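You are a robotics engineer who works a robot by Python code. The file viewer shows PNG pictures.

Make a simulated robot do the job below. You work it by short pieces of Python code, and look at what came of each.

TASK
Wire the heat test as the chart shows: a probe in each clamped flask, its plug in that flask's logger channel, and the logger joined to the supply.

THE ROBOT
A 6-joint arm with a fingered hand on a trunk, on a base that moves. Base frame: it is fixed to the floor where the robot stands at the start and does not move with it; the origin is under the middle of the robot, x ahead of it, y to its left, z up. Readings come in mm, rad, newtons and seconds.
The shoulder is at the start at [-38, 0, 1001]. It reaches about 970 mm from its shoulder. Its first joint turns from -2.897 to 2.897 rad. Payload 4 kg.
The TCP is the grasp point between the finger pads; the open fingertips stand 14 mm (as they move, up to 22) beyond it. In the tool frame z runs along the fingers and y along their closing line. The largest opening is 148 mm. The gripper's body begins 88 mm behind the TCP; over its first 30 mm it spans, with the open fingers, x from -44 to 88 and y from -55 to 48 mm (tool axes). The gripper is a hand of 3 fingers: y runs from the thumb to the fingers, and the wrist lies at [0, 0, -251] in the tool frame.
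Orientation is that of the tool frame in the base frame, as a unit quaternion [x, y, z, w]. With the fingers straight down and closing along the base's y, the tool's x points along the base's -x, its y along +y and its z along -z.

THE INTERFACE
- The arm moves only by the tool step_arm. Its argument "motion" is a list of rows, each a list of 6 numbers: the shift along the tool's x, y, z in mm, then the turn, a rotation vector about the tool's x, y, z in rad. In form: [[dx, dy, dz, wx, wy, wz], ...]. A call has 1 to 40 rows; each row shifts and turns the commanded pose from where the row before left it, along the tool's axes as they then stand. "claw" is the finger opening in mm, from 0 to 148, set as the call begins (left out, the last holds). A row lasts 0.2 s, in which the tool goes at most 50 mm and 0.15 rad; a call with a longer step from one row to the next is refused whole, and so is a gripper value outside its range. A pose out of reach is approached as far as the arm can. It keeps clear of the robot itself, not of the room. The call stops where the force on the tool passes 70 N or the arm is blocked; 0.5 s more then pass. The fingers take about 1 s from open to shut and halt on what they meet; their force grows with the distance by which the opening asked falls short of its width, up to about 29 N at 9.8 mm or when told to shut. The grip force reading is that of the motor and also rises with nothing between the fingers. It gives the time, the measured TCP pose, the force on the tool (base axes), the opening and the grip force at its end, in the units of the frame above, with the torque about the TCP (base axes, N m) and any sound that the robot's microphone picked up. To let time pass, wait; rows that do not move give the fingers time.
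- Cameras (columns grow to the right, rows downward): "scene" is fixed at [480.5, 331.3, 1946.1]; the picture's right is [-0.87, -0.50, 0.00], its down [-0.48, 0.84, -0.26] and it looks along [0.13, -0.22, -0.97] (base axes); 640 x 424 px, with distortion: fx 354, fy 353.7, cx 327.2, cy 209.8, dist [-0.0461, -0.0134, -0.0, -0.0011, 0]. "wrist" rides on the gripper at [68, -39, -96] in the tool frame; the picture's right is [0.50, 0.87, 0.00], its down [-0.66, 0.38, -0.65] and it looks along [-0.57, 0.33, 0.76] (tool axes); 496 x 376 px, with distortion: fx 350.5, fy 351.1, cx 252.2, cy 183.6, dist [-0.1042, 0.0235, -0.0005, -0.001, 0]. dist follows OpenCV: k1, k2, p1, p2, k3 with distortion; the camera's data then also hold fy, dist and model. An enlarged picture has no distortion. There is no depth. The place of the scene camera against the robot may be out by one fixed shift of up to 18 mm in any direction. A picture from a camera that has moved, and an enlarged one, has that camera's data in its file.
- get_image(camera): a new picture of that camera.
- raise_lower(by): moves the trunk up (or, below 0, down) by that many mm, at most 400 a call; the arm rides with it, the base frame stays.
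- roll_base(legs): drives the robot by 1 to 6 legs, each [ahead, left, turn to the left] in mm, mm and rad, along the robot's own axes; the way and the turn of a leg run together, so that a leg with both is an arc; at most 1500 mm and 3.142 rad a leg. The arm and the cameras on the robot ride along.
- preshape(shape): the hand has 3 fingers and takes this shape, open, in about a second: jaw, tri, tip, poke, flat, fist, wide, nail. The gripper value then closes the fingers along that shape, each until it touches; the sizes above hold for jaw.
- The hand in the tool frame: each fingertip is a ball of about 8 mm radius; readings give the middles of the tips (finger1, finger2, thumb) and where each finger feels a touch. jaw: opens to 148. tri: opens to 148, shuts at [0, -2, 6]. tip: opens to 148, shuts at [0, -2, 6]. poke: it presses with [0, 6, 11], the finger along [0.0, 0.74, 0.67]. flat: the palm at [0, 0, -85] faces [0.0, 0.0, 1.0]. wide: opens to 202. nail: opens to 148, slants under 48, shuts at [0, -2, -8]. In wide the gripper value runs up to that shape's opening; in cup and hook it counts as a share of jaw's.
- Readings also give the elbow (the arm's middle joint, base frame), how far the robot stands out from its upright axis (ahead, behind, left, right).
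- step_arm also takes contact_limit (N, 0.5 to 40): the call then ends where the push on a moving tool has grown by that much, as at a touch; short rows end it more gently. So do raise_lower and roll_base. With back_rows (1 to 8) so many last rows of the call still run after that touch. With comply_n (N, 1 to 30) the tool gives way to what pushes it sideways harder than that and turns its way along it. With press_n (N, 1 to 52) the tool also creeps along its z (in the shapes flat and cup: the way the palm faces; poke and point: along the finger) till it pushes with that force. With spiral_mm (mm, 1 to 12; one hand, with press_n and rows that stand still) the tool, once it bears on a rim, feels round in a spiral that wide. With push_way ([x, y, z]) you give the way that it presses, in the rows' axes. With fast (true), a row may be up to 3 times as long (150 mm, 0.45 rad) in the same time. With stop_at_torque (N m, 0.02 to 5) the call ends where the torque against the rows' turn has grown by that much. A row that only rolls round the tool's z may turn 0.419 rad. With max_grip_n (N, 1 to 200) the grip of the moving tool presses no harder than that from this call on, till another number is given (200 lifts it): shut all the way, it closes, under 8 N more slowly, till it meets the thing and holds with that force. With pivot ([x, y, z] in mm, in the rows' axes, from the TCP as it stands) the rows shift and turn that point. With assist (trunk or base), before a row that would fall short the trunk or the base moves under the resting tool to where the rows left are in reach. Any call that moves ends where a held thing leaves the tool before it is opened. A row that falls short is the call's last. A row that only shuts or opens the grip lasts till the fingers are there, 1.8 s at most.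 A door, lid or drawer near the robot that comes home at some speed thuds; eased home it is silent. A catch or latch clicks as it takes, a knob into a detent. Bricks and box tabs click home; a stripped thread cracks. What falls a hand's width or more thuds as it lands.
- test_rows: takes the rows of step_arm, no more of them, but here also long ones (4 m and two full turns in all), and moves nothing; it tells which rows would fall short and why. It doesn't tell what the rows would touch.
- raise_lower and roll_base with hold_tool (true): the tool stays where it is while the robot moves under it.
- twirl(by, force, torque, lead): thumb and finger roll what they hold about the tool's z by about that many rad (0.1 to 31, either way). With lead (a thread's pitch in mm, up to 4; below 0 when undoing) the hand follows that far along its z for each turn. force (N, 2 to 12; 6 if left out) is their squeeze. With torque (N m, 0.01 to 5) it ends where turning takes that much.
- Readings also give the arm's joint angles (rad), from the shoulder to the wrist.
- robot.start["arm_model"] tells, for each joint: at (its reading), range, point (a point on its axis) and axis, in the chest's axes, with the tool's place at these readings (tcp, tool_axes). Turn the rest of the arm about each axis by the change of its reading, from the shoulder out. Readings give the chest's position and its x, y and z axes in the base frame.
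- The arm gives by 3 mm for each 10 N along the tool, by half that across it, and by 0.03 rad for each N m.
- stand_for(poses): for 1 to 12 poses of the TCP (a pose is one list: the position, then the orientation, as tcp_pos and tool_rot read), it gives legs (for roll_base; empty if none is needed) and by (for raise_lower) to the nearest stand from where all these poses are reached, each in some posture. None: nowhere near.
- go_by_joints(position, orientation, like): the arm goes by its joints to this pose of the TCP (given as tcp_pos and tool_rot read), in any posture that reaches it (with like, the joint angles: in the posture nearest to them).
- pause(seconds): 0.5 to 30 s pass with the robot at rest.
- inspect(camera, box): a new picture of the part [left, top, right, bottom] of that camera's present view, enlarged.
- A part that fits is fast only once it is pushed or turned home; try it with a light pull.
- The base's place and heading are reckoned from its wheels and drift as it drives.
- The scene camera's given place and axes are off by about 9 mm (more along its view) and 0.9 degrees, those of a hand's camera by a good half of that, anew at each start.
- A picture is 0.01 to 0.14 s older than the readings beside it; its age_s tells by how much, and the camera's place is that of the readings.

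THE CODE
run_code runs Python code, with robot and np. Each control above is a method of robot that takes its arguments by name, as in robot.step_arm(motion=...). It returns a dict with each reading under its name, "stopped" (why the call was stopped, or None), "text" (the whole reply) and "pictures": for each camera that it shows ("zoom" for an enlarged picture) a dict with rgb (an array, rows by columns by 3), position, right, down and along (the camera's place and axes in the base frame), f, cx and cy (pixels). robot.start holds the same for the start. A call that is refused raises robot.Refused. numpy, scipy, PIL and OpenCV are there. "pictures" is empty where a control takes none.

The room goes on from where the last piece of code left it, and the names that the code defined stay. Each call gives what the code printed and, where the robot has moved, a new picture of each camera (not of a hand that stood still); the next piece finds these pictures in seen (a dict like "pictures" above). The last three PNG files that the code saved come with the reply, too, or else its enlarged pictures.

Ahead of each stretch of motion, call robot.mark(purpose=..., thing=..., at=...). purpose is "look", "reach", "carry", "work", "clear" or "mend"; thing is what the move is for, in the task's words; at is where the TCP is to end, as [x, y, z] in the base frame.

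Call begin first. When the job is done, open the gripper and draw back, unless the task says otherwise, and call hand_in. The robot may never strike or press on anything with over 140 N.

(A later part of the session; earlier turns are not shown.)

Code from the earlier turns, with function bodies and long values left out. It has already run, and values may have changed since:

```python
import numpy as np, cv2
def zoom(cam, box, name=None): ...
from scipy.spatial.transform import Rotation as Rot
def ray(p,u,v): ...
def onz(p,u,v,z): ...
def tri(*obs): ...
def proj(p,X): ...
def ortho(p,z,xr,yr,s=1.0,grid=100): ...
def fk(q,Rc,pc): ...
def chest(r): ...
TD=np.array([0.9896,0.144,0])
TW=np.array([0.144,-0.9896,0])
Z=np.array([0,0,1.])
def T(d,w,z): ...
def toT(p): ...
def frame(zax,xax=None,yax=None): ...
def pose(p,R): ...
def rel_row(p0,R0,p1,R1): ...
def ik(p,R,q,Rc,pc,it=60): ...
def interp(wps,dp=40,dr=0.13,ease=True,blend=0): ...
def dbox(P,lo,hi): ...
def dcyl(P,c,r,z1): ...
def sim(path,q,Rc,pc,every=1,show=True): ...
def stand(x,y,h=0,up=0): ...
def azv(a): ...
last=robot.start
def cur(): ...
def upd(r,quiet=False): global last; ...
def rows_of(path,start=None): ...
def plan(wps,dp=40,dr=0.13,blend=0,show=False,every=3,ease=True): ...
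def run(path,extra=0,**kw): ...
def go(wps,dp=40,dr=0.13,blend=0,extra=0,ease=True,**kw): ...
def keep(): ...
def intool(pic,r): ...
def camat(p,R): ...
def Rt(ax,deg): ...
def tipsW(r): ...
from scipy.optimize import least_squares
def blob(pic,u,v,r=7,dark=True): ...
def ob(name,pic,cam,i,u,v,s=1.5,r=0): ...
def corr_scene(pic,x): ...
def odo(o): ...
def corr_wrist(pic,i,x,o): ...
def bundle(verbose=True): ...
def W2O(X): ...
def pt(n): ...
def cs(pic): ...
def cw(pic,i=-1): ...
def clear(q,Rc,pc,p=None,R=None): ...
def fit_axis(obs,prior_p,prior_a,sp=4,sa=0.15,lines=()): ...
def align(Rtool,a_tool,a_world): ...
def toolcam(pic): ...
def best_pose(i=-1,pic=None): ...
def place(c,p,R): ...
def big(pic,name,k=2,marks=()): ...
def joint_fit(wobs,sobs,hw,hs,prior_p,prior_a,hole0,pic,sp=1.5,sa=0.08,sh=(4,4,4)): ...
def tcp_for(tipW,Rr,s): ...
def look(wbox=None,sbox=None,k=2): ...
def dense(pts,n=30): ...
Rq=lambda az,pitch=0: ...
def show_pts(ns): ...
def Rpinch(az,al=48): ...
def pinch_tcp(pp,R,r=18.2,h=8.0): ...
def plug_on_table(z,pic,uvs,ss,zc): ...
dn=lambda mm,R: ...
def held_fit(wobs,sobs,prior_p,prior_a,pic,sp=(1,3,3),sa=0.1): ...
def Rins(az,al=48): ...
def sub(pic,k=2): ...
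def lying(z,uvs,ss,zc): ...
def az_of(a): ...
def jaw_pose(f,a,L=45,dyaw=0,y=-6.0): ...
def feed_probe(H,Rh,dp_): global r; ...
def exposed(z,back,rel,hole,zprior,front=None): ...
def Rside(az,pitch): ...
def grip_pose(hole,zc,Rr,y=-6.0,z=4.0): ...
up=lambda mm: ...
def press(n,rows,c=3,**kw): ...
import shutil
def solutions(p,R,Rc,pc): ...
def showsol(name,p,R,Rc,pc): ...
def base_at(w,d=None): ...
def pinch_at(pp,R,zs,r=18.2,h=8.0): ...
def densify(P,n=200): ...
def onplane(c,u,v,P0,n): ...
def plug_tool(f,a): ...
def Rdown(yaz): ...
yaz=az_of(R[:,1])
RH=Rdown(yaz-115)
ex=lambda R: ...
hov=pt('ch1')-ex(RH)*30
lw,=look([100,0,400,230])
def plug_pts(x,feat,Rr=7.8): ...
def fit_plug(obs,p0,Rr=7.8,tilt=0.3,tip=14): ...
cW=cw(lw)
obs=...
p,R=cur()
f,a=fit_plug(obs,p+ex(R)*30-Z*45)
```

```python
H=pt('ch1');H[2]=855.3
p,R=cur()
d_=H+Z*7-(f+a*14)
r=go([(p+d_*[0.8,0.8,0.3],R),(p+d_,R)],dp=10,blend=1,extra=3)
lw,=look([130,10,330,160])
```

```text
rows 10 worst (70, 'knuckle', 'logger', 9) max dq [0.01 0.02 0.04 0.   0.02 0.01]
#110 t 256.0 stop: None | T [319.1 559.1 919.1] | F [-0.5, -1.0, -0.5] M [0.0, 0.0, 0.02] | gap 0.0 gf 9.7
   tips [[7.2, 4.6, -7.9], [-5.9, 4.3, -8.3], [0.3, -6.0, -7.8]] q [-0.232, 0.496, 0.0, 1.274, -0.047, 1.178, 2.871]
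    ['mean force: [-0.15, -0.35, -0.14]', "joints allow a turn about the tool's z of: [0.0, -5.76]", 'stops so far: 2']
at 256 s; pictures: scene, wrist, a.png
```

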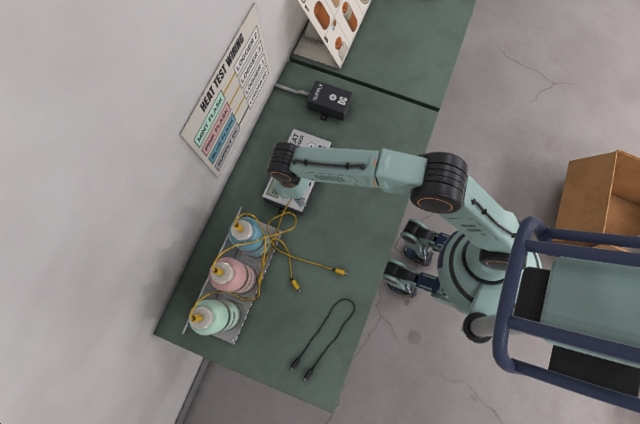

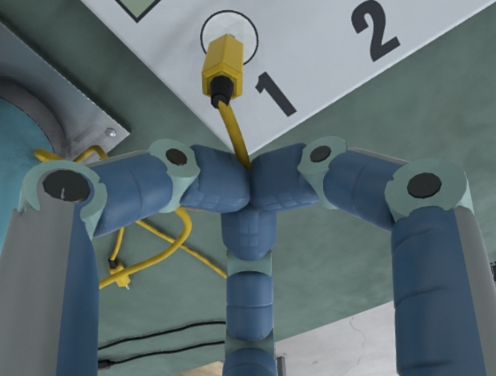

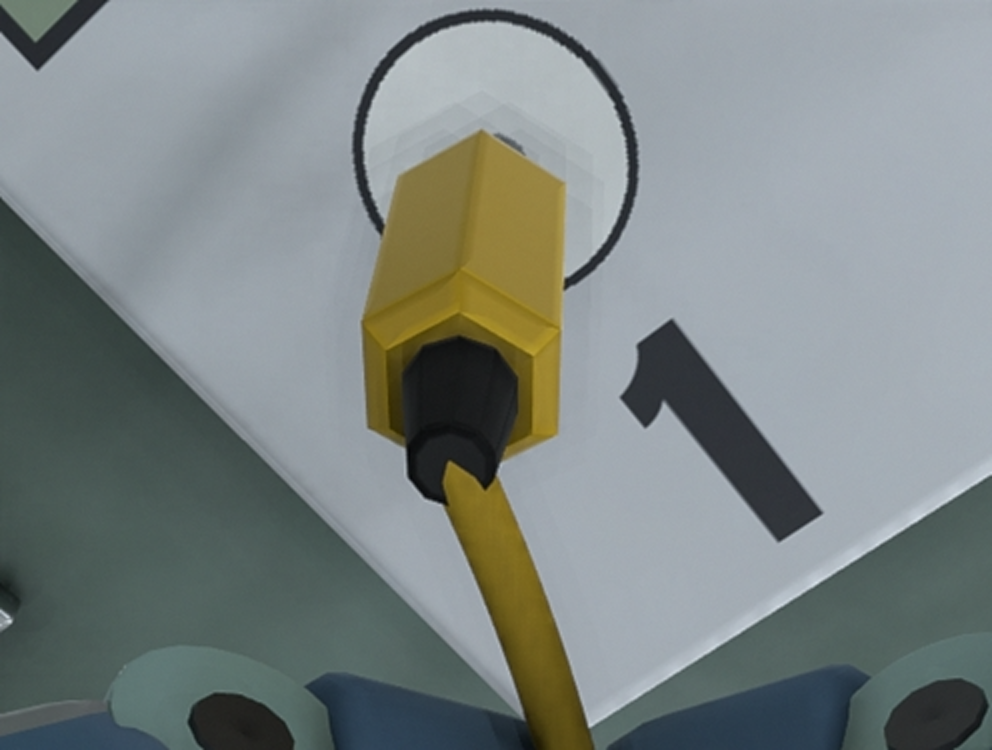

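```python
def ring_fit(c,pic,guess,zs,r0=13.5):
    """centre of the printed ring round a socket, from its dark pixels"""
    g=pic['rgb'].astype(float);gray=g.mean(2);sat=g.max(2)-g.min(2)
    from scipy.ndimage import map_coordinates
    cen=np.array([guess[0],guess[1],zs]);rr=r0
    for it in range(2):
        pts=[]
        for ph in np.linspace(0,2*np.pi,72,endpoint=False):
            rs=rr+np.linspace(-3.2,3.2,65)*(1 if it==0 else 0.5);P=cen+np.outer(rs,[np.cos(ph),np.sin(ph),0]);uv=proj(c,P)
            if uv.min()<1 or uv[:,0].max()>gray.shape[1]-2 or uv[:,1].max()>gray.shape[0]-2: continue
            v=map_coordinates(gray,uv[:,::-1].T,order=1);s_=map_coordinates(sat,uv[:,::-1].T,order=1)
            if s_.max()>40 or min(v[0],v[-1])<v.min()+45: continue
            w=np.clip((min(v[0],v[-1])+v.min())/2-v,0,None);pts.append((w@P)/w.sum())
        pts=np.array(pts)
        s=least_squares(lambda x:np.hypot(pts[:,0]-x[0],pts[:,1]-x[1])-x[2],[cen[0],cen[1],rr],loss='soft_l1',f_scale=0.15)
        cen[:2]=s.x[:2];rr=s.x[2]
    print('ring',toT(cen).round(1),'r',rr.round(2),'n',len(pts),'rms',np.std(s.fun).round(2))
    return cen
cW=cw(lw);p,R=cur()
obs=[(cW,-39.5,None,452,463,3),(cW,-29.5,None,459,385,4),(cW,0,0,483,131,3),(cW,0,-1,398,177,3),(cW,0,1,565,184,3),(cW,-27.5,0,462,269,3),(cW,-27.5,-1,363,323,3),(cW,-27.5,1,560,329,3),(cW,-27.5,-2,368,427,3),(cW,-27.5,2,557,434,3)]
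f,a=fit_plug(obs,p+ex(R)*30-Z*45)
print(R.T@(f-a*39.5-p))
Hc=ring_fit(cW,lw,H,855.3)
print('offset',toT(Hc)-toT(f+a*14))
```

```text
front [345.2 571.8 876. ] +- [0.3 0.3 1.2] tip [345.3 571.9 862. ] lean d,w deg [0.4 0.3] +- [0.4 0.4] rms 0.43
[ 21.05 -19.42   3.63]
ring [343.7 570.7 855.3] r 12.72 n 47 rms 0.11
offset [-1.6  -1.22 -6.75]
at 256 s; pictures: none, as the robot has not moved
```

```python
p,R=cur();tip_t=R.T@(f+a*14-p)
d_=Hc-(f+a*14)
r=run([(p+d_*[1,1,0.3],R),(p+d_+Z*2.5,R)],extra=2)
lw,=look([130,10,330,160])
cW=cw(lw);p,R=best_pose(-1,lw)
Hc=ring_fit(place(toolcam(lw),p,R),lw,Hc,855.3,12.7)
print('offset',toT(Hc)-toT(p+R@tip_t))
```

```text
#111 t 256.9 stop: None | T [315.6 558.7 915.9] | F [-0.4, -0.3, -0.1] M [0.0, 0.0, 0.01] | gap 0.0 gf 9.7
   tips [[7.2, 4.6, -7.9], [-5.9, 4.3, -8.3], [0.3, -6.0, -7.8]] q [-0.234, 0.492, 0.0, 1.29, -0.047, 1.166, 2.873]
    ['mean force: [0.34, 0.22, 0.35]', "joints allow a turn about the tool's z of: [0.0, -5.76]", 'stops so far: 2']
ring [345.  571.8 855.3] r 12.68 n 42 rms 0.12
offset [ 2.54  0.26 -2.98]
at 257 s; pictures: scene, wrist, a.png
```

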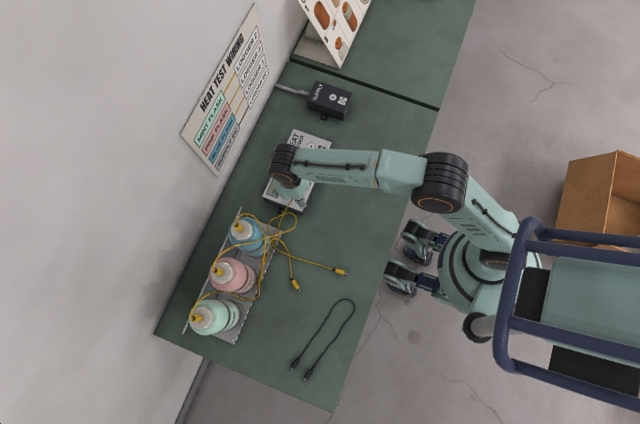

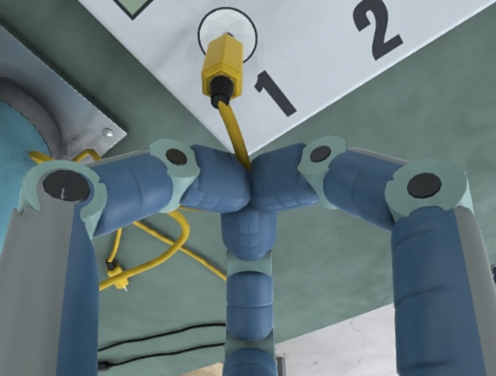

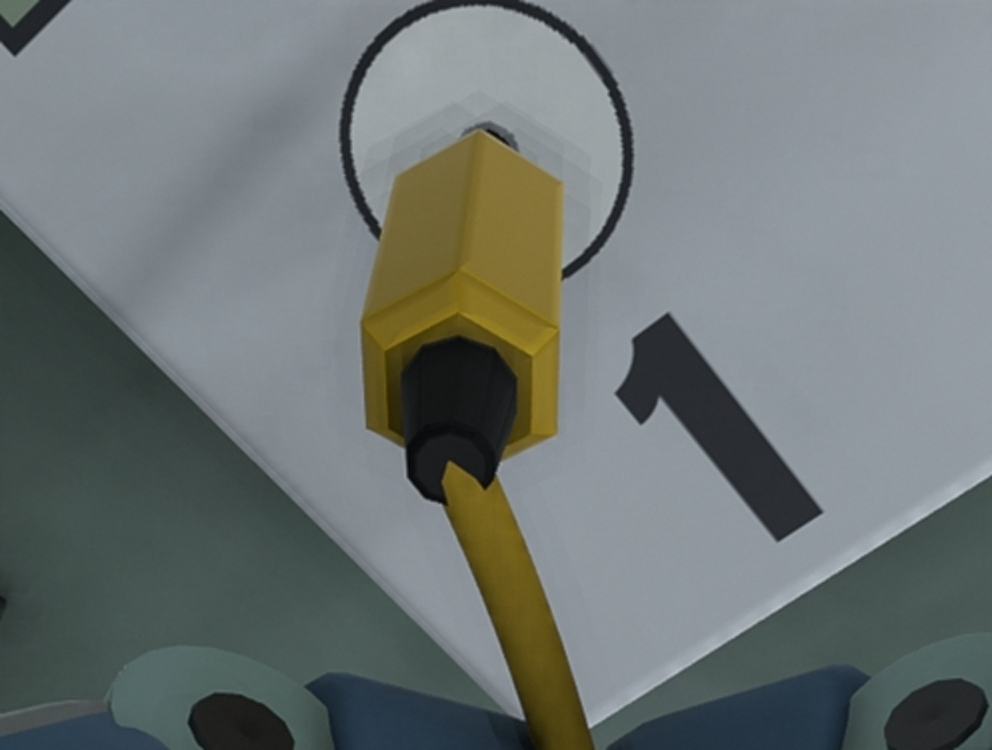

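```python
def wcam(pic):
    p,R=best_pose(-1,pic);return place(toolcam(pic),p,R),p,R
cW,p,R=wcam(lw)
obs=[(cW,-39.5,None,451,463,3),(cW,-29.5,None,458,385,4),(cW,0,0,479,131,3),(cW,0,-1,395,177,3),(cW,0,1,562,183,3),(cW,-27.5,0,461,269,3),(cW,-27.5,-1,362,323,3),(cW,-27.5,1,559,328,3),(cW,-27.5,-2,367,427,3),(cW,-27.5,2,556,434,3)]
f,a=fit_plug(obs,p+ex(R)*30-Z*45)
print(R.T@(f-a*39.5-p))
Hc=ring_fit(cW,lw,Hc,855.3,12.7)
print('offset',toT(Hc)-toT(f+a*14), 'plumb',toT(Hc)-toT(f-a*39.5))
```

```text
front [344.6 571.8 872.4] +- [0.3 0.3 1.2] tip [344.8 571.8 858.4] lean d,w deg [0.7 0.1] +- [0.4 0.4] rms 0.42
[ 22.18 -21.13   3.52]
ring [345.  571.8 855.3] r 12.68 n 42 rms 0.12
offset [ 0.22 -0.01 -3.11] plumb [  0.89   0.06 -56.6 ]
at 257 s; pictures: none, as the robot has not moved
```

```python
p,R=cur()
robot.mark(purpose='work',thing="blue flask's probe plug into logger channel 1",at=[float(x) for x in p-Z*16])
r=run([(p+TD*0.4-Z*k,R) for k in (2,4,6,9,12,16)],extra=1)
lw,=look([130,10,330,160])
```

```text
#112 t 258.6 stop: None | T [317.2 557.8 899.7] | F [1.2, 0.1, -0.4] M [-0.01, -0.02, 0.0] | gap 0.0 gf 10.1
   tips [[7.2, 4.6, -7.9], [-5.9, 4.3, -8.3], [0.3, -6.0, -7.8]] q [-0.234, 0.51, 0.0, 1.311, -0.047, 1.127, 2.875]
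    ["joints allow a turn about the tool's z of: [0.0, -5.76]", 'stops so far: 2']
at 259 s; pictures: scene, wrist, a.png
```

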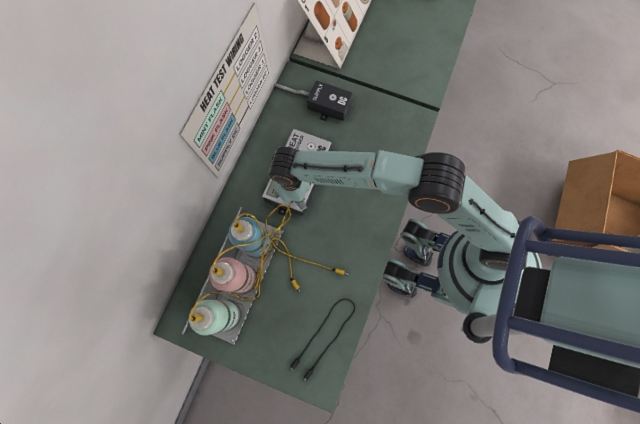

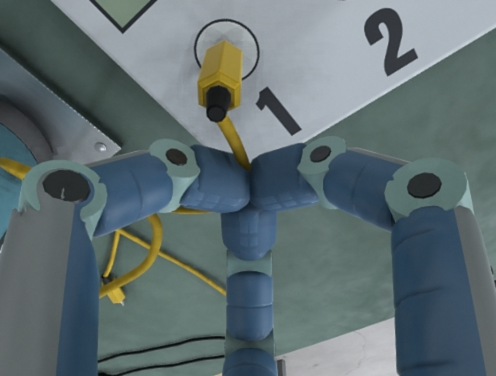

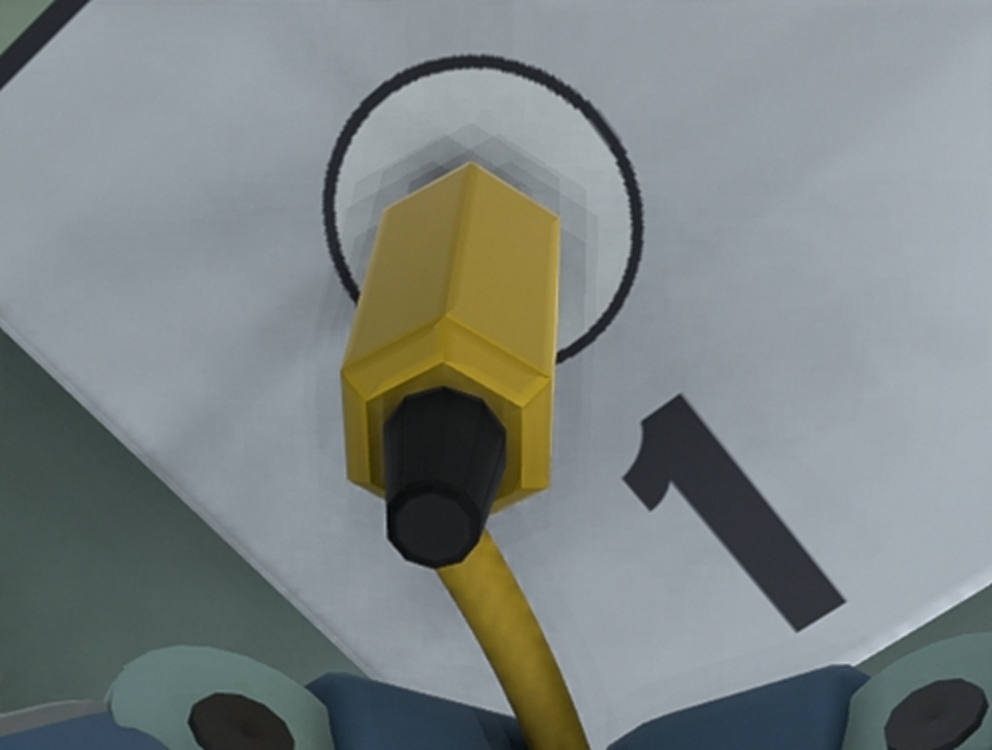

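```python
cW,p,R=wcam(lw)
obs=[(cW,-39.5,None,433,524,3),(cW,-29.5,None,444,440,4),(cW,0,0,471,163,3),(cW,0,-1,385,211,3),(cW,0,1,559,216,3),(cW,-27.5,0,447,315,3),(cW,-27.5,-1,343,371,3),(cW,-27.5,1,551,377,3),(cW,-27.5,-2,348,479,3),(cW,-27.5,2,548,486,3)]
f,a=fit_plug(obs,p+ex(R)*30-Z*45)
Hc=ring_fit(cW,lw,Hc,855.3,12.7)
print('front above top',f[2]-855.3,'rel in tool',R.T@(f-a*39.5-p))
```

```text
front [345.3 571.  863.5] +- [0.3 0.3 1. ] tip [345.3 571.1 849.5] lean d,w deg [0.4 0.6] +- [0.4 0.4] rms 0.38
ring [344.9 571.2 855.3] r 12.69 n 52 rms 0.11
front above top 8.15247677590105 rel in tool [ 22.15 -21.74  -4.73]
at 259 s; pictures: none, as the robot has not moved
```

```python
p,R=cur()
Hc=(Hc+np.r_[f[:2],855.3])/2
RG=Rdown(az_of(R[:,1])-40)
top=np.array([Hc[0],Hc[1],915.])
robot.mark(purpose='reach',thing="blue flask's probe plug",at=[float(Hc[0]),float(Hc[1]),874.])
path=[(p,R),(p+Z*2,R),(p+Z*9,R)]+interp([(p+Z*9,R),(p+Z*18+(top-p)*[.3,.3,0],Rdown(az_of(R[:,1])-12)),(top,RG)],dp=12,dr=0.14,blend=0.5)
r=run(path,claw=34,max_grip_n=25)
lw,=look([130,60,370,250])
```

```text
#113 t 262.0 stop: None | T [344.7 572.3 914.8] | F [0.4, -0.8, 0.7] M [-0.01, -0.03, 0.02] | gap 33.3 gf 0.2
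   tips [[21.7, 12.2, -7.6], [-22.4, 12.1, -8.1], [-0.8, -25.0, -7.9]] q [-0.208, 0.579, 0.0, 1.129, -0.044, 1.241, 2.143]
    ["joints allow a turn about the tool's z of: [0.873, -5.061]", 'stops so far: 2']
at 262 s; pictures: scene, wrist, a.png
```

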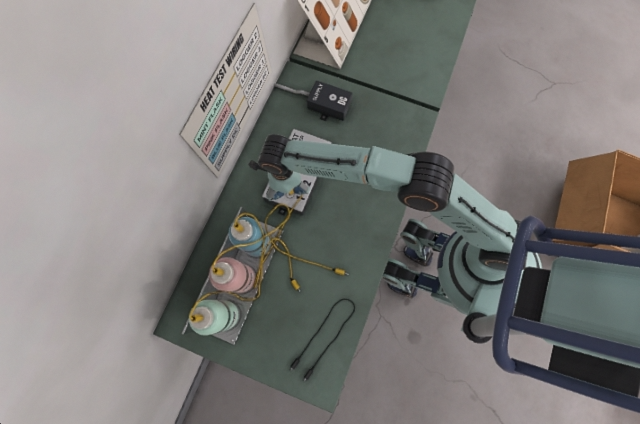

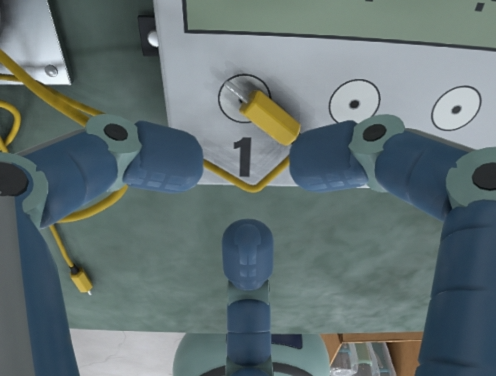

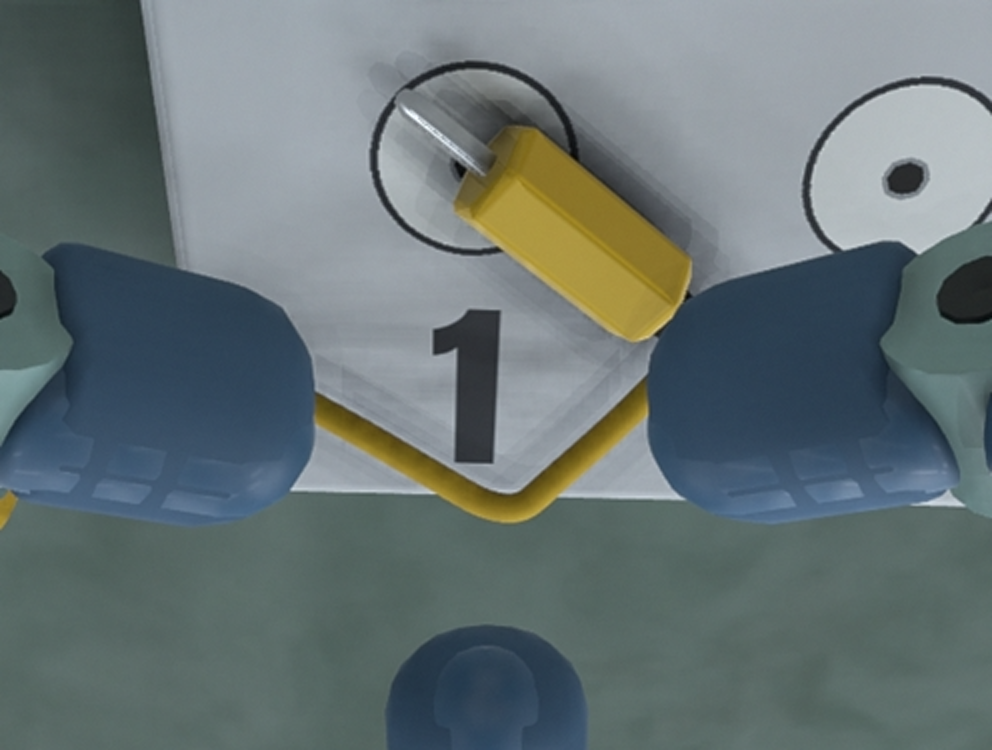

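```python
z113=lw
ls,=look(None,[270,180,320,222])
cW,p,R=wcam(z113)
X=np.array([onz(cW,u,v,861.4) for u,v in ((399,96),(487,166),(668,305))]);print([toT(x).round(1) for x in X],np.linalg.norm(np.diff(X,axis=0),axis=1),az_of(X[0]-X[2]))
for uv in ((647,388),(580,450),(510,510),(420,465),(317,403)): print(toT(onz(cW,*uv,859)).round(1))
```

```text
[array([356.7, 562.6, 861.4]), array([347.9, 573. , 861.4]), array([328.3, 596.9, 861.4])] [13.6  30.94] -50.29796571802103
[312.9 595.7 859. ]
[301.6 587.  859. ]
[289.7 577.1 859. ]
[298.4 563.7 859. ]
[309.7 549.5 859. ]
at 262 s; pictures: b.png
```

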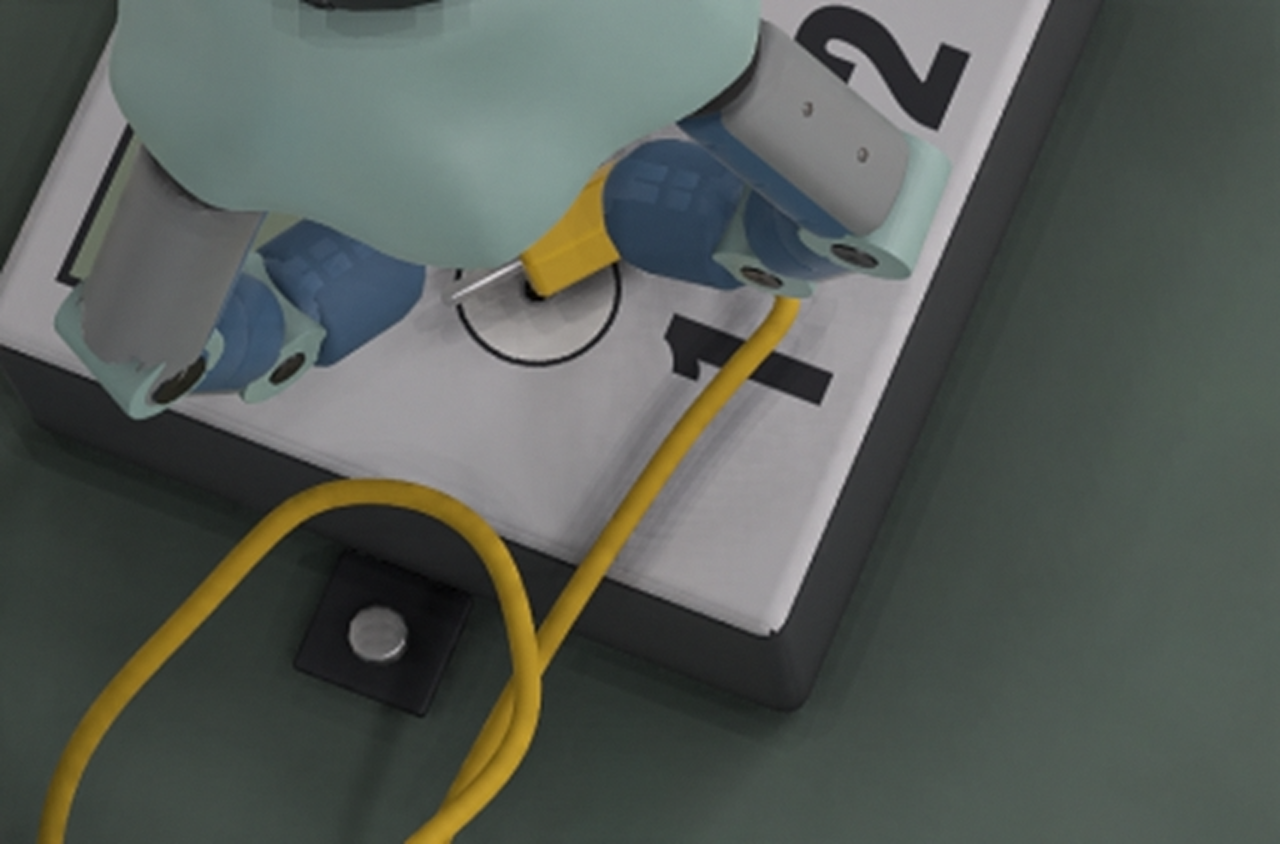

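```python
cS=cs(ls)
Wd=densify(np.array([[647,388],[580,450],[535,492],[510,510],[480,500],[420,465],[317,403]],float))
for u,v in ((788,305),(765,345),(730,385),(680,445),(620,535)):
    best=min(((tri((cS,u,v),(cW,a,b))) for a,b in Wd),key=lambda t:t[1][0]);print(toT(best[0]).round(1),best[1])
aC=azv(az_of(X[0]-X[2]));fC=(X[0]-aC*14+X[1]+X[2]+aC*30)/3
relC=fC-aC*39.5;print('relief end',toT(relC).round(1),proj(cW,relC))
for zz in (858,861,864,867): print(zz,toT(onz(cW,647,388,zz)).round(1),toT(onz(cW,540,487,zz)).round(1))
```

```text
[303.7 579.6 871.2] [0.0, 0.0]
[304.4 571.9 872.8] [0.1, 0.1]
[307.6 564.6 870.1] [0.0, 0.0]
[312.2 553.8 865.7] [0.0, 0.0]
[314.3 544.  861.2] [6.4, 6.4]
relief end [322.5 603.8 861.4] [[715.07 342.18]]
858 [312.2 595.9 858. ] [293.5 581.5 858. ]
861 [314.4 595.4 861. ] [296.1 581.3 861. ]
864 [316.7 594.9 864. ] [298.7 581.1 864. ]
867 [318.9 594.5 867. ] [301.4 581.  867. ]
at 262 s; pictures: none, as the robot has not moved
```

```python
apex=T(303.2,579.3,872)
sd_=(apex-relC)/np.linalg.norm(apex-relC)
def stub_pose(rel,sd,D,tau,y0=4.2):
    xd=-np.r_[sd[:2],0];xd/=np.linalg.norm(xd);t=np.radians(tau)
    R=frame(-Z*np.cos(t)+xd*np.sin(t),xax=xd)
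    return rel+sd*D-R@np.array([0,-y0,-8]),R
pS,RS=stub_pose(relC,sd_,20,18)
print(toT(pS),az_of(RS[:,1]))
robot.mark(purpose='mend',thing="blue flask's probe plug",at=[float(x) for x in pS])
r=go([(pS+Z*26,RS)],dp=15,dr=0.12,claw=18,max_grip_n=25)
lw,ls=look([150,40,390,230],[270,180,320,222])
```

```text
[309.   593.45 860.24] 141.7466181662863
rows 7 worst (32, 'knuckle', 'logger', 6) max dq [0.02 0.04 0.1  0.09 0.09 0.16]
#114 t 263.6 stop: None | T [309.3 591.5 885.2] | F [0.0, -0.2, -0.9] M [-0.03, 0.02, -0.04] | gap 17.0 gf 0.1
   tips [[13.8, 8.5, -8.3], [-15.3, 7.9, -8.1], [0.2, -16.9, -7.9]] q [-0.293, 0.407, 0.0, 1.58, -0.436, 0.85, 2.883]
    ["joints allow a turn about the tool's z of: [0.0, -5.76]", 'stops so far: 2']
at 264 s; pictures: scene, wrist, a.png, b.png
```

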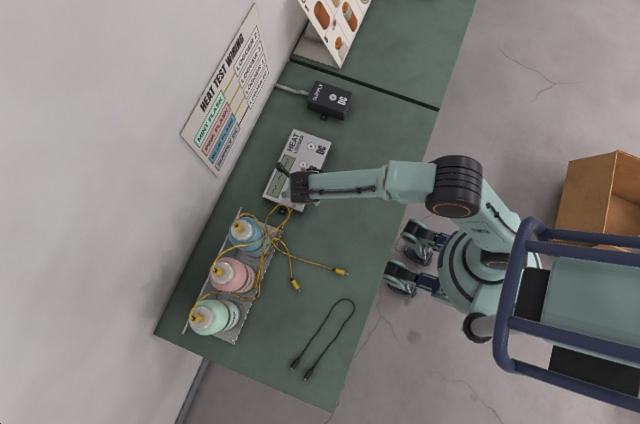

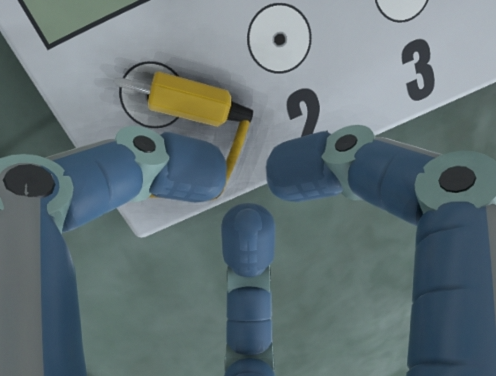

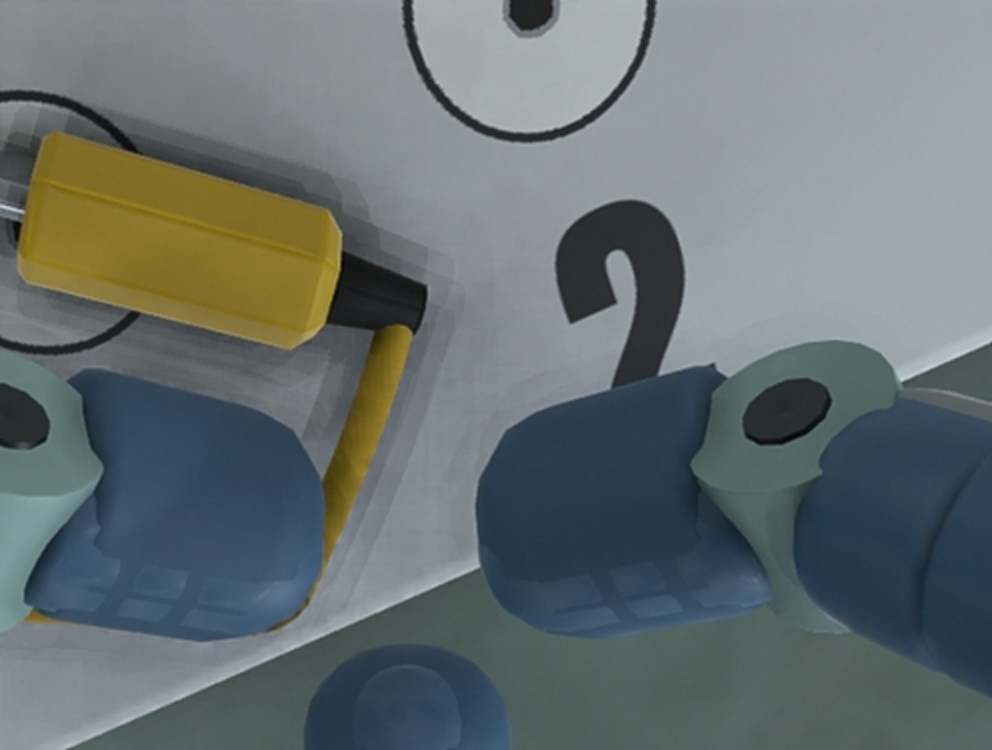

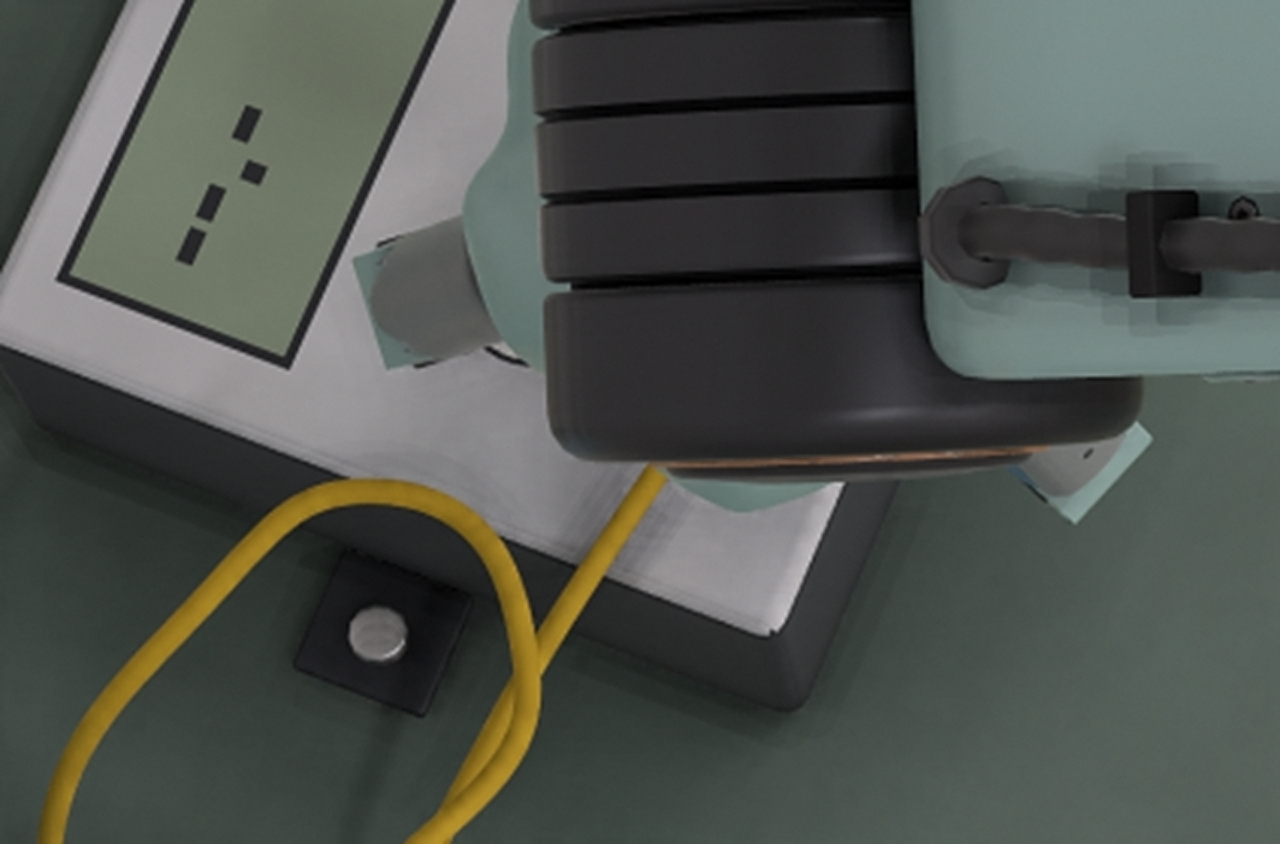

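```python
z114=lw
c1=place(toolcam(z113),*best_pose(113,z113));c2,p,R=wcam(z114)
Wd=densify(np.array([[720,325],[647,388],[580,450],[535,492],[510,510],[480,500],[420,465],[317,403]],float))
for u,v in ((393,335),(372,400),(346,480),(322,555),(296,612)):
    best=min(((tri((c2,u,v),(c1,a,b))) for a,b in Wd),key=lambda t:t[1][0]);print(toT(best[0]).round(1),best[1])
print('rel end',toT(onz(c2,423,310,861.4)).round(1),'joint',toT(onz(c2,403,305,861.4)).round(1))
print(proj(c2,np.array([relC,relC+sd_*10,relC+sd_*20,apex])).round(0))
```

```text
[320.1 600.5 860.6] [0.0, 0.0]
[314.7 595.6 861. ] [0.1, 0.1]
[308.4 589.3 862.9] [0.0, 0.0]
[302.3 583.4 864.7] [0.0, 0.0]
[298.5 578.2 867.2] [0.1, 0.1]
rel end [321.4 604.5 861.4] joint [322.8 602.8 861.4]
[[413. 304.]
 [375. 392.]
 [338. 480.]
 [290. 593.]]
at 264 s; pictures: none, as the robot has not moved
```

```python
relC=T(321.9,603.6,861.2);apex=T(302.4,579.3,871)
sd_=(apex-relC)/np.linalg.norm(apex-relC)
pS,RS=stub_pose(relC,sd_,20,18)
r=go([(pS,RS)],dp=8,contact_limit=2)
print(tipsW(last)[:,2].round(1)-854.6)
lw,=look([170,90,330,230])
c2,p,R=wcam(lw);print(proj(c2,np.array([relC,relC+sd_*10,relC+sd_*20,apex])).round(0))
```

```text
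rows 5 worst (10, 'knuckle', 'logger', 4) max dq [0.   0.01 0.01 0.01 0.01 0.01]
#115 t 265.2 stop: None | T [307.2 595.  860. ] | F [0.0, -0.2, 0.1] M [0.02, -0.01, 0.0] | gap 17.0 gf 0.1
   tips [[13.8, 8.5, -8.3], [-15.0, 8.7, -8.2], [0.2, -16.9, -7.9]] q [-0.284, 0.435, 0.0, 1.609, -0.456, 0.794, 2.899]
    ['touch: [-, [-19.7, 6.2, -1.3], -]', "joints allow a turn about the tool's z of: [0.0, -5.934]", 'stops so far: 2']
[17.5  8.6 13. ]
[[505. 243.]
 [441. 388.]
 [378. 532.]
 [299. 714.]]
at 265 s; pictures: scene, wrist, a.png
```

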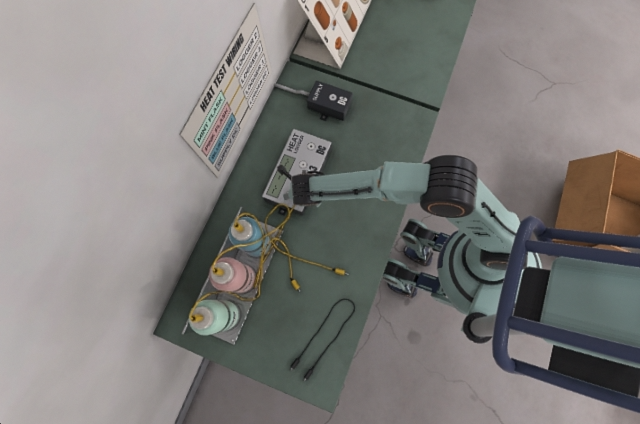

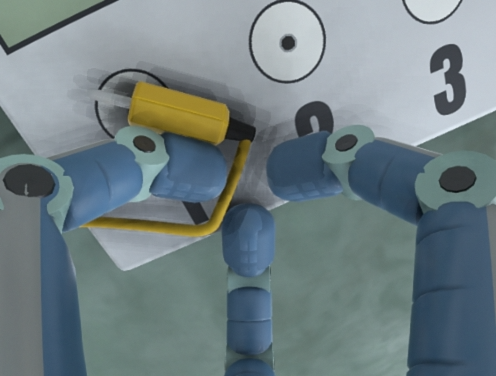

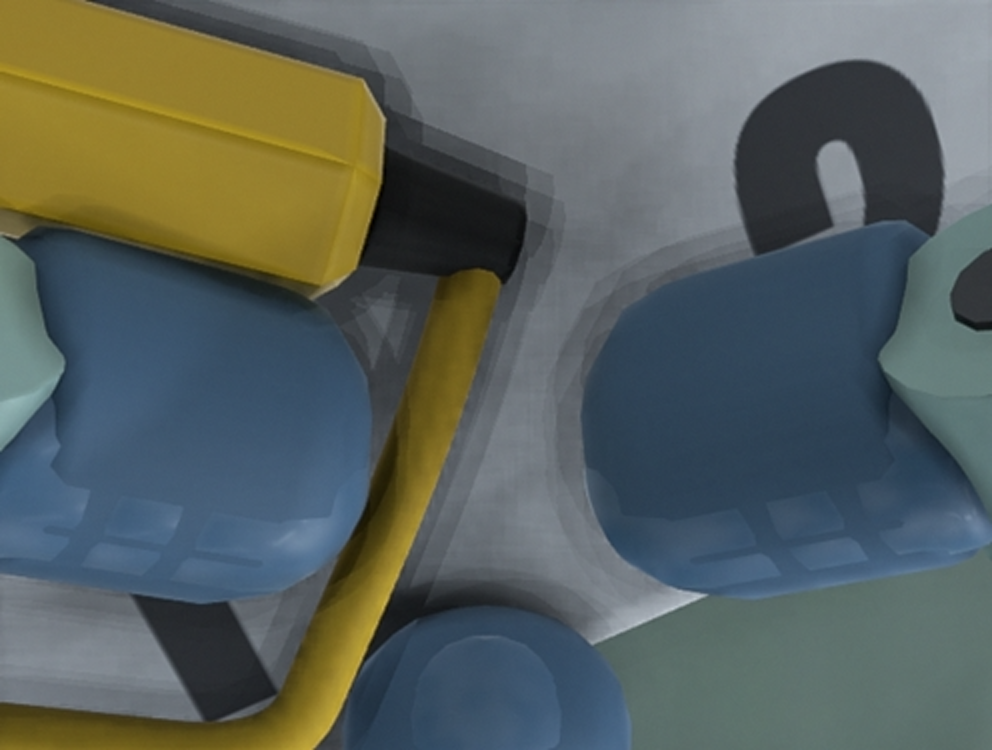

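```python
r=upd(robot.step_arm(motion=[[0]*6]*4,claw=0,max_grip_n=10))
p,R=cur()
RU=Rdown(az_of(R[:,1])-10)
robot.mark(purpose='carry',thing="blue flask's probe plug",at=[float(Hc[0]),float(Hc[1]),915.])
lw,=look([170,90,330,230]);shutil.copy('a.png','c.png')
mid=np.array([*(0.6*p[:2]+0.4*Hc[:2]),925]);top=np.array([*(0.15*p[:2]+0.85*Hc[:2]),938])
path=[(p+Z*4,R),(p+Z*11,R)]+interp([(p+Z*11,R),(mid,Rot.from_matrix([R,RU]).mean().as_matrix()),(top,RU)],dp=12,dr=0.07,blend=1)
r=run(path,extra=2)
lw,=look([130,20,370,230])
```

```text
#116 t 266.6 stop: None | T [307.4 594.9 860.3] | F [-0.7, -0.5, -0.2] M [-0.01, -0.03, 0.03] | gap 0.0 gf 9.8
   tips [[6.4, 4.9, -5.0], [-5.4, 4.0, -8.7], [0.6, -7.4, -7.2]] q [-0.284, 0.435, 0.0, 1.609, -0.456, 0.794, 2.899]
    ['mean force: [-0.18, -0.07, 0.31]', "joints allow a turn about the tool's z of: [0.0, -5.934]", 'stops so far: 2']
#117 t 269.5 stop: None | T [339.4 574.5 937.3] | F [-0.4, -0.4, -0.3] M [0.04, -0.02, -0.01] | gap 0.0 gf 10.3
   tips [[6.6, 5.5, -5.9], [-5.4, 4.0, -8.7], [0.6, -7.4, -7.2]] q [-0.206, 0.539, 0.0, 1.134, -0.042, 1.269, 2.356]
    ['mean force: [-0.32, 0.1, 0.17]', "joints allow a turn about the tool's z of: [0.524, -5.236]", 'stops so far: 2']
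at 270 s; pictures: scene, wrist, c.png, a.png
```

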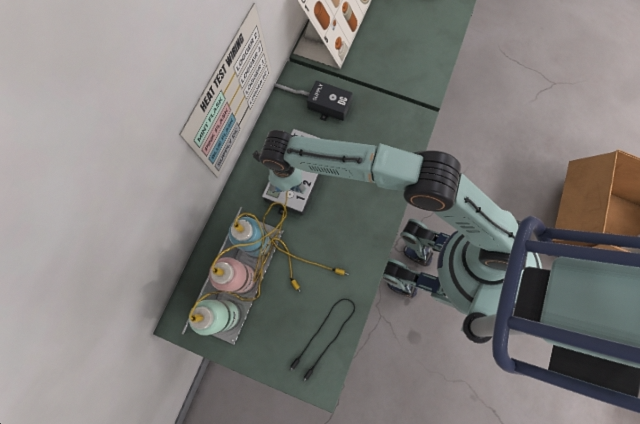

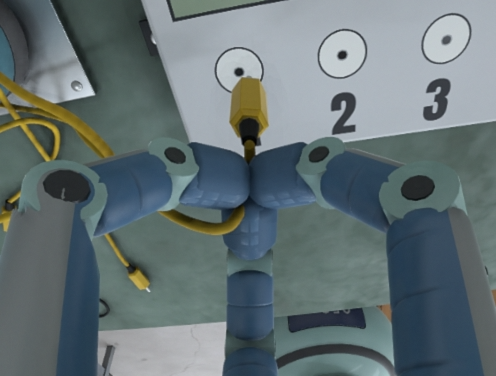

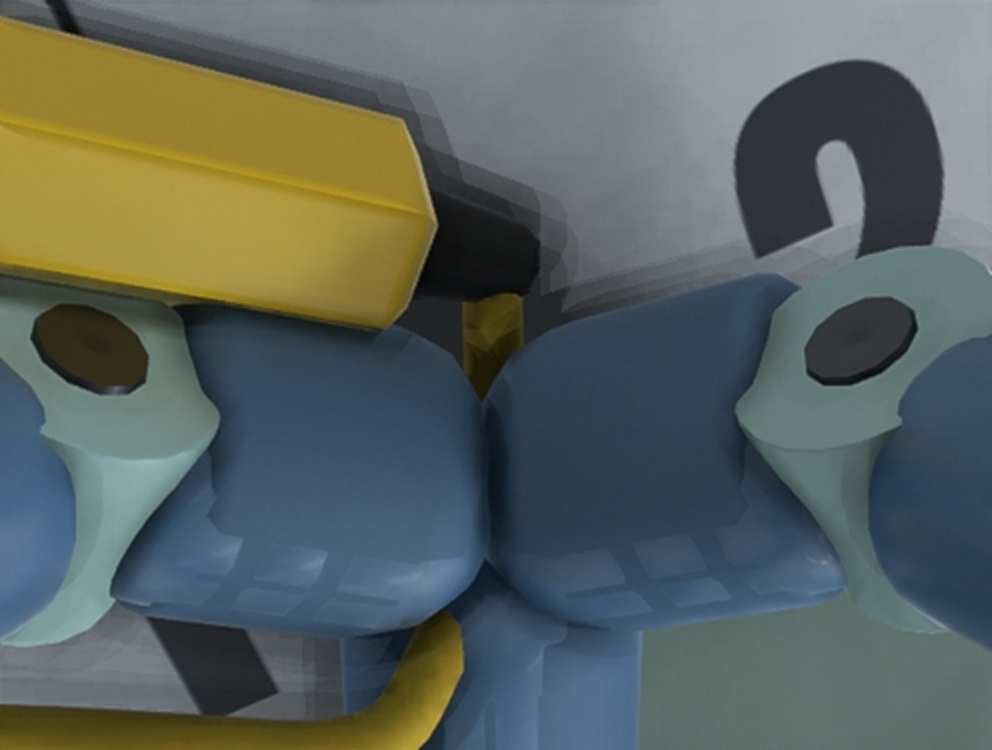

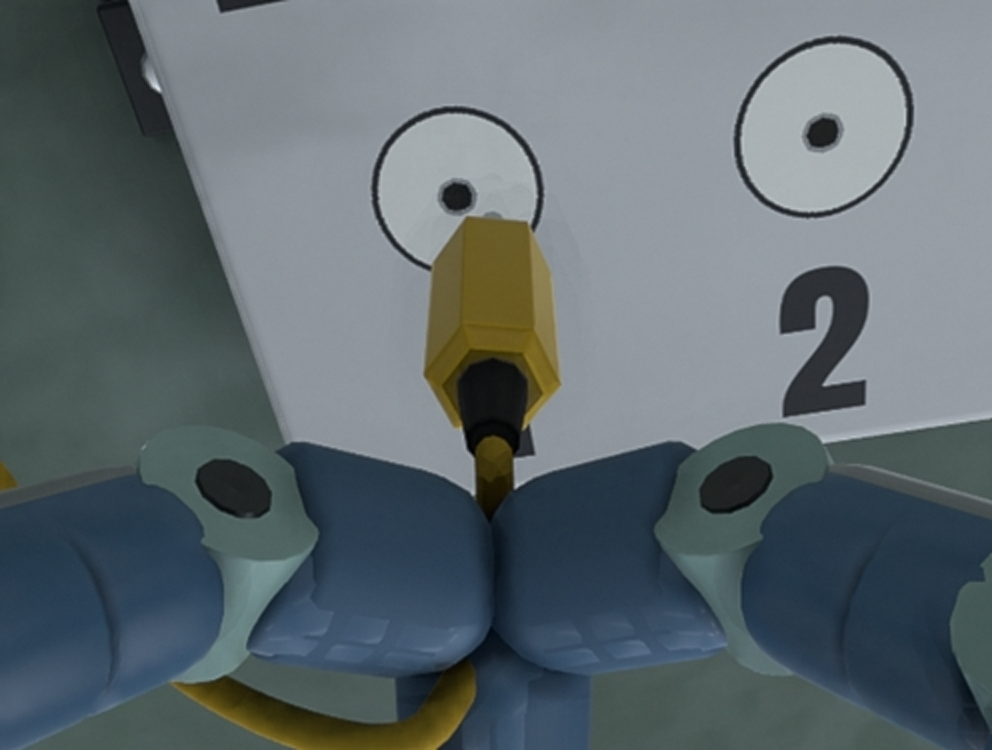

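```python
cW,p,R=wcam(lw)
obs=[(cW,-39.5,None,493,441,3),(cW,0,0,467,217,2.5),(cW,0,1,527,221,2.5),(cW,0,-1,434,264,3),(cW,0,2,548,271,3),(cW,-27.5,0,461,324,2.5),(cW,-27.5,1,532,328,2.5),(cW,-27.5,-1,425,375,2.5),(cW,-27.5,2,561,382,2.5),(cW,14,None,492,216,4)]
f,a=fit_plug(obs,p+ex(R)*10-Z*45)
print('rel in tool',R.T@(f-a*39.5-p))
Hc=ring_fit(cW,lw,Hc,855.0,12.7)
print('offset',toT(Hc)-toT(f+a*14), 'plumb',toT(Hc)-toT(f-a*39.5))
```

```text
front [347.2 577.7 884.5] +- [0.9 0.2 1.9] tip [347.4 577.7 870.5] lean d,w deg [0.9 0.1] +- [0.6 0.4] rms 0.43
rel in tool [ 7.39 -2.21 13.79]
ring [345.7 571.9 855. ] r 12.63 n 55 rms 0.09
offset [ -1.74  -5.8  -15.47] plumb [ -0.87  -5.68 -68.96]
at 270 s; pictures: none, as the robot has not moved
```

```python
p,R=best_pose(-1,lw);tip_t=R.T@(f+a*14-p);f_t=R.T@(f-p)
d_=Hc-(f+a*14)+TD*0.3
p,R=cur()
r=run([(p+d_*[.4,.4,.15],R),(p+d_*[.8,.8,.4],R),(p+d_*[1,1,.65],R),(p+d_+Z*3,R)],extra=3)
def check_align(box=[170,20,330,180],zs=855.0):
    global Hc,lw
    lw,=look(box);cW,p,R=wcam(lw)
    Hc=ring_fit(cW,lw,Hc,zs,12.7);off=Hc-(p+R@tip_t)
    print('offset',(toT(Hc)-toT(p+R@tip_t)).round(1),'pred px front,tip',proj(cW,np.array([p+R@f_t,p+R@tip_t,Hc])).round(0).tolist());return off
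off=check_align()
```

```text
#118 t 271.1 stop: None | T [338.5 568.7 924.4] | F [-0.7, -0.6, 0.7] M [-0.02, 0.01, 0.0] | gap 0.0 gf 9.1
   tips [[6.6, 5.5, -5.9], [-5.4, 4.0, -8.7], [0.6, -7.4, -7.2]] q [-0.216, 0.546, 0.0, 1.162, -0.045, 1.236, 2.368]
    ['mean force: [0.25, -0.24, -0.06]', "joints allow a turn about the tool's z of: [0.524, -5.236]", 'stops so far: 2']
ring [345.8 572.3 855. ] r 12.64 n 52 rms 0.08
offset [-1.   0.6 -2.6] pred px front,tip [[491.0, 345.0], [491.0, 284.0], [498.0, 282.0]]
at 271 s; pictures: scene, wrist, a.png
```

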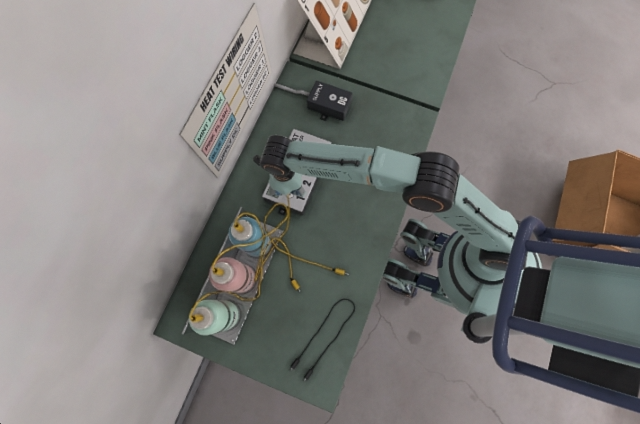

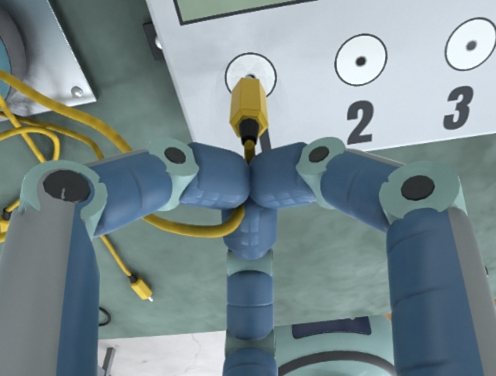

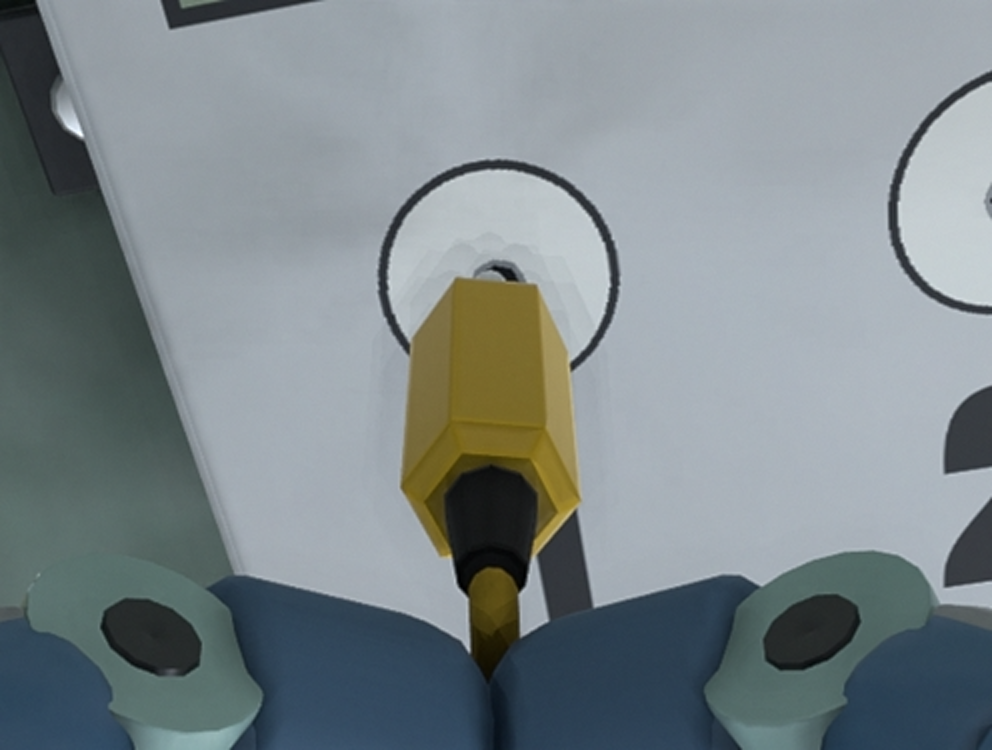

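```python
p,R=cur()
o=off*[1,1,0]+TW*0.3
robot.mark(purpose='work',thing="blue flask's probe plug into logger channel 1",at=[float(Hc[0]),float(Hc[1]),882.])
r=run([(p+o-Z*k,R) for k in (0.5,2,4,6.5,9)],extra=1)
off=check_align()
```

```text
#119 t 272.6 stop: None | T [337.4 569.2 915. ] | F [0.0, -0.8, 0.4] M [-0.02, 0.01, 0.01] | gap 0.0 gf 9.8
   tips [[6.6, 5.5, -5.9], [-5.4, 4.0, -8.7], [0.6, -7.4, -7.2]] q [-0.213, 0.55, 0.0, 1.182, -0.045, 1.211, 2.367]
    ["joints allow a turn about the tool's z of: [0.524, -5.236]", 'stops so far: 2']
ring [345.  571.5 855. ] r 12.6 n 52 rms 0.07
offset [ 0.2 -0.9  7. ] pred px front,tip [[491.0, 345.0], [491.0, 284.0], [482.0, 312.0]]
at 273 s; pictures: scene, wrist, a.png
```

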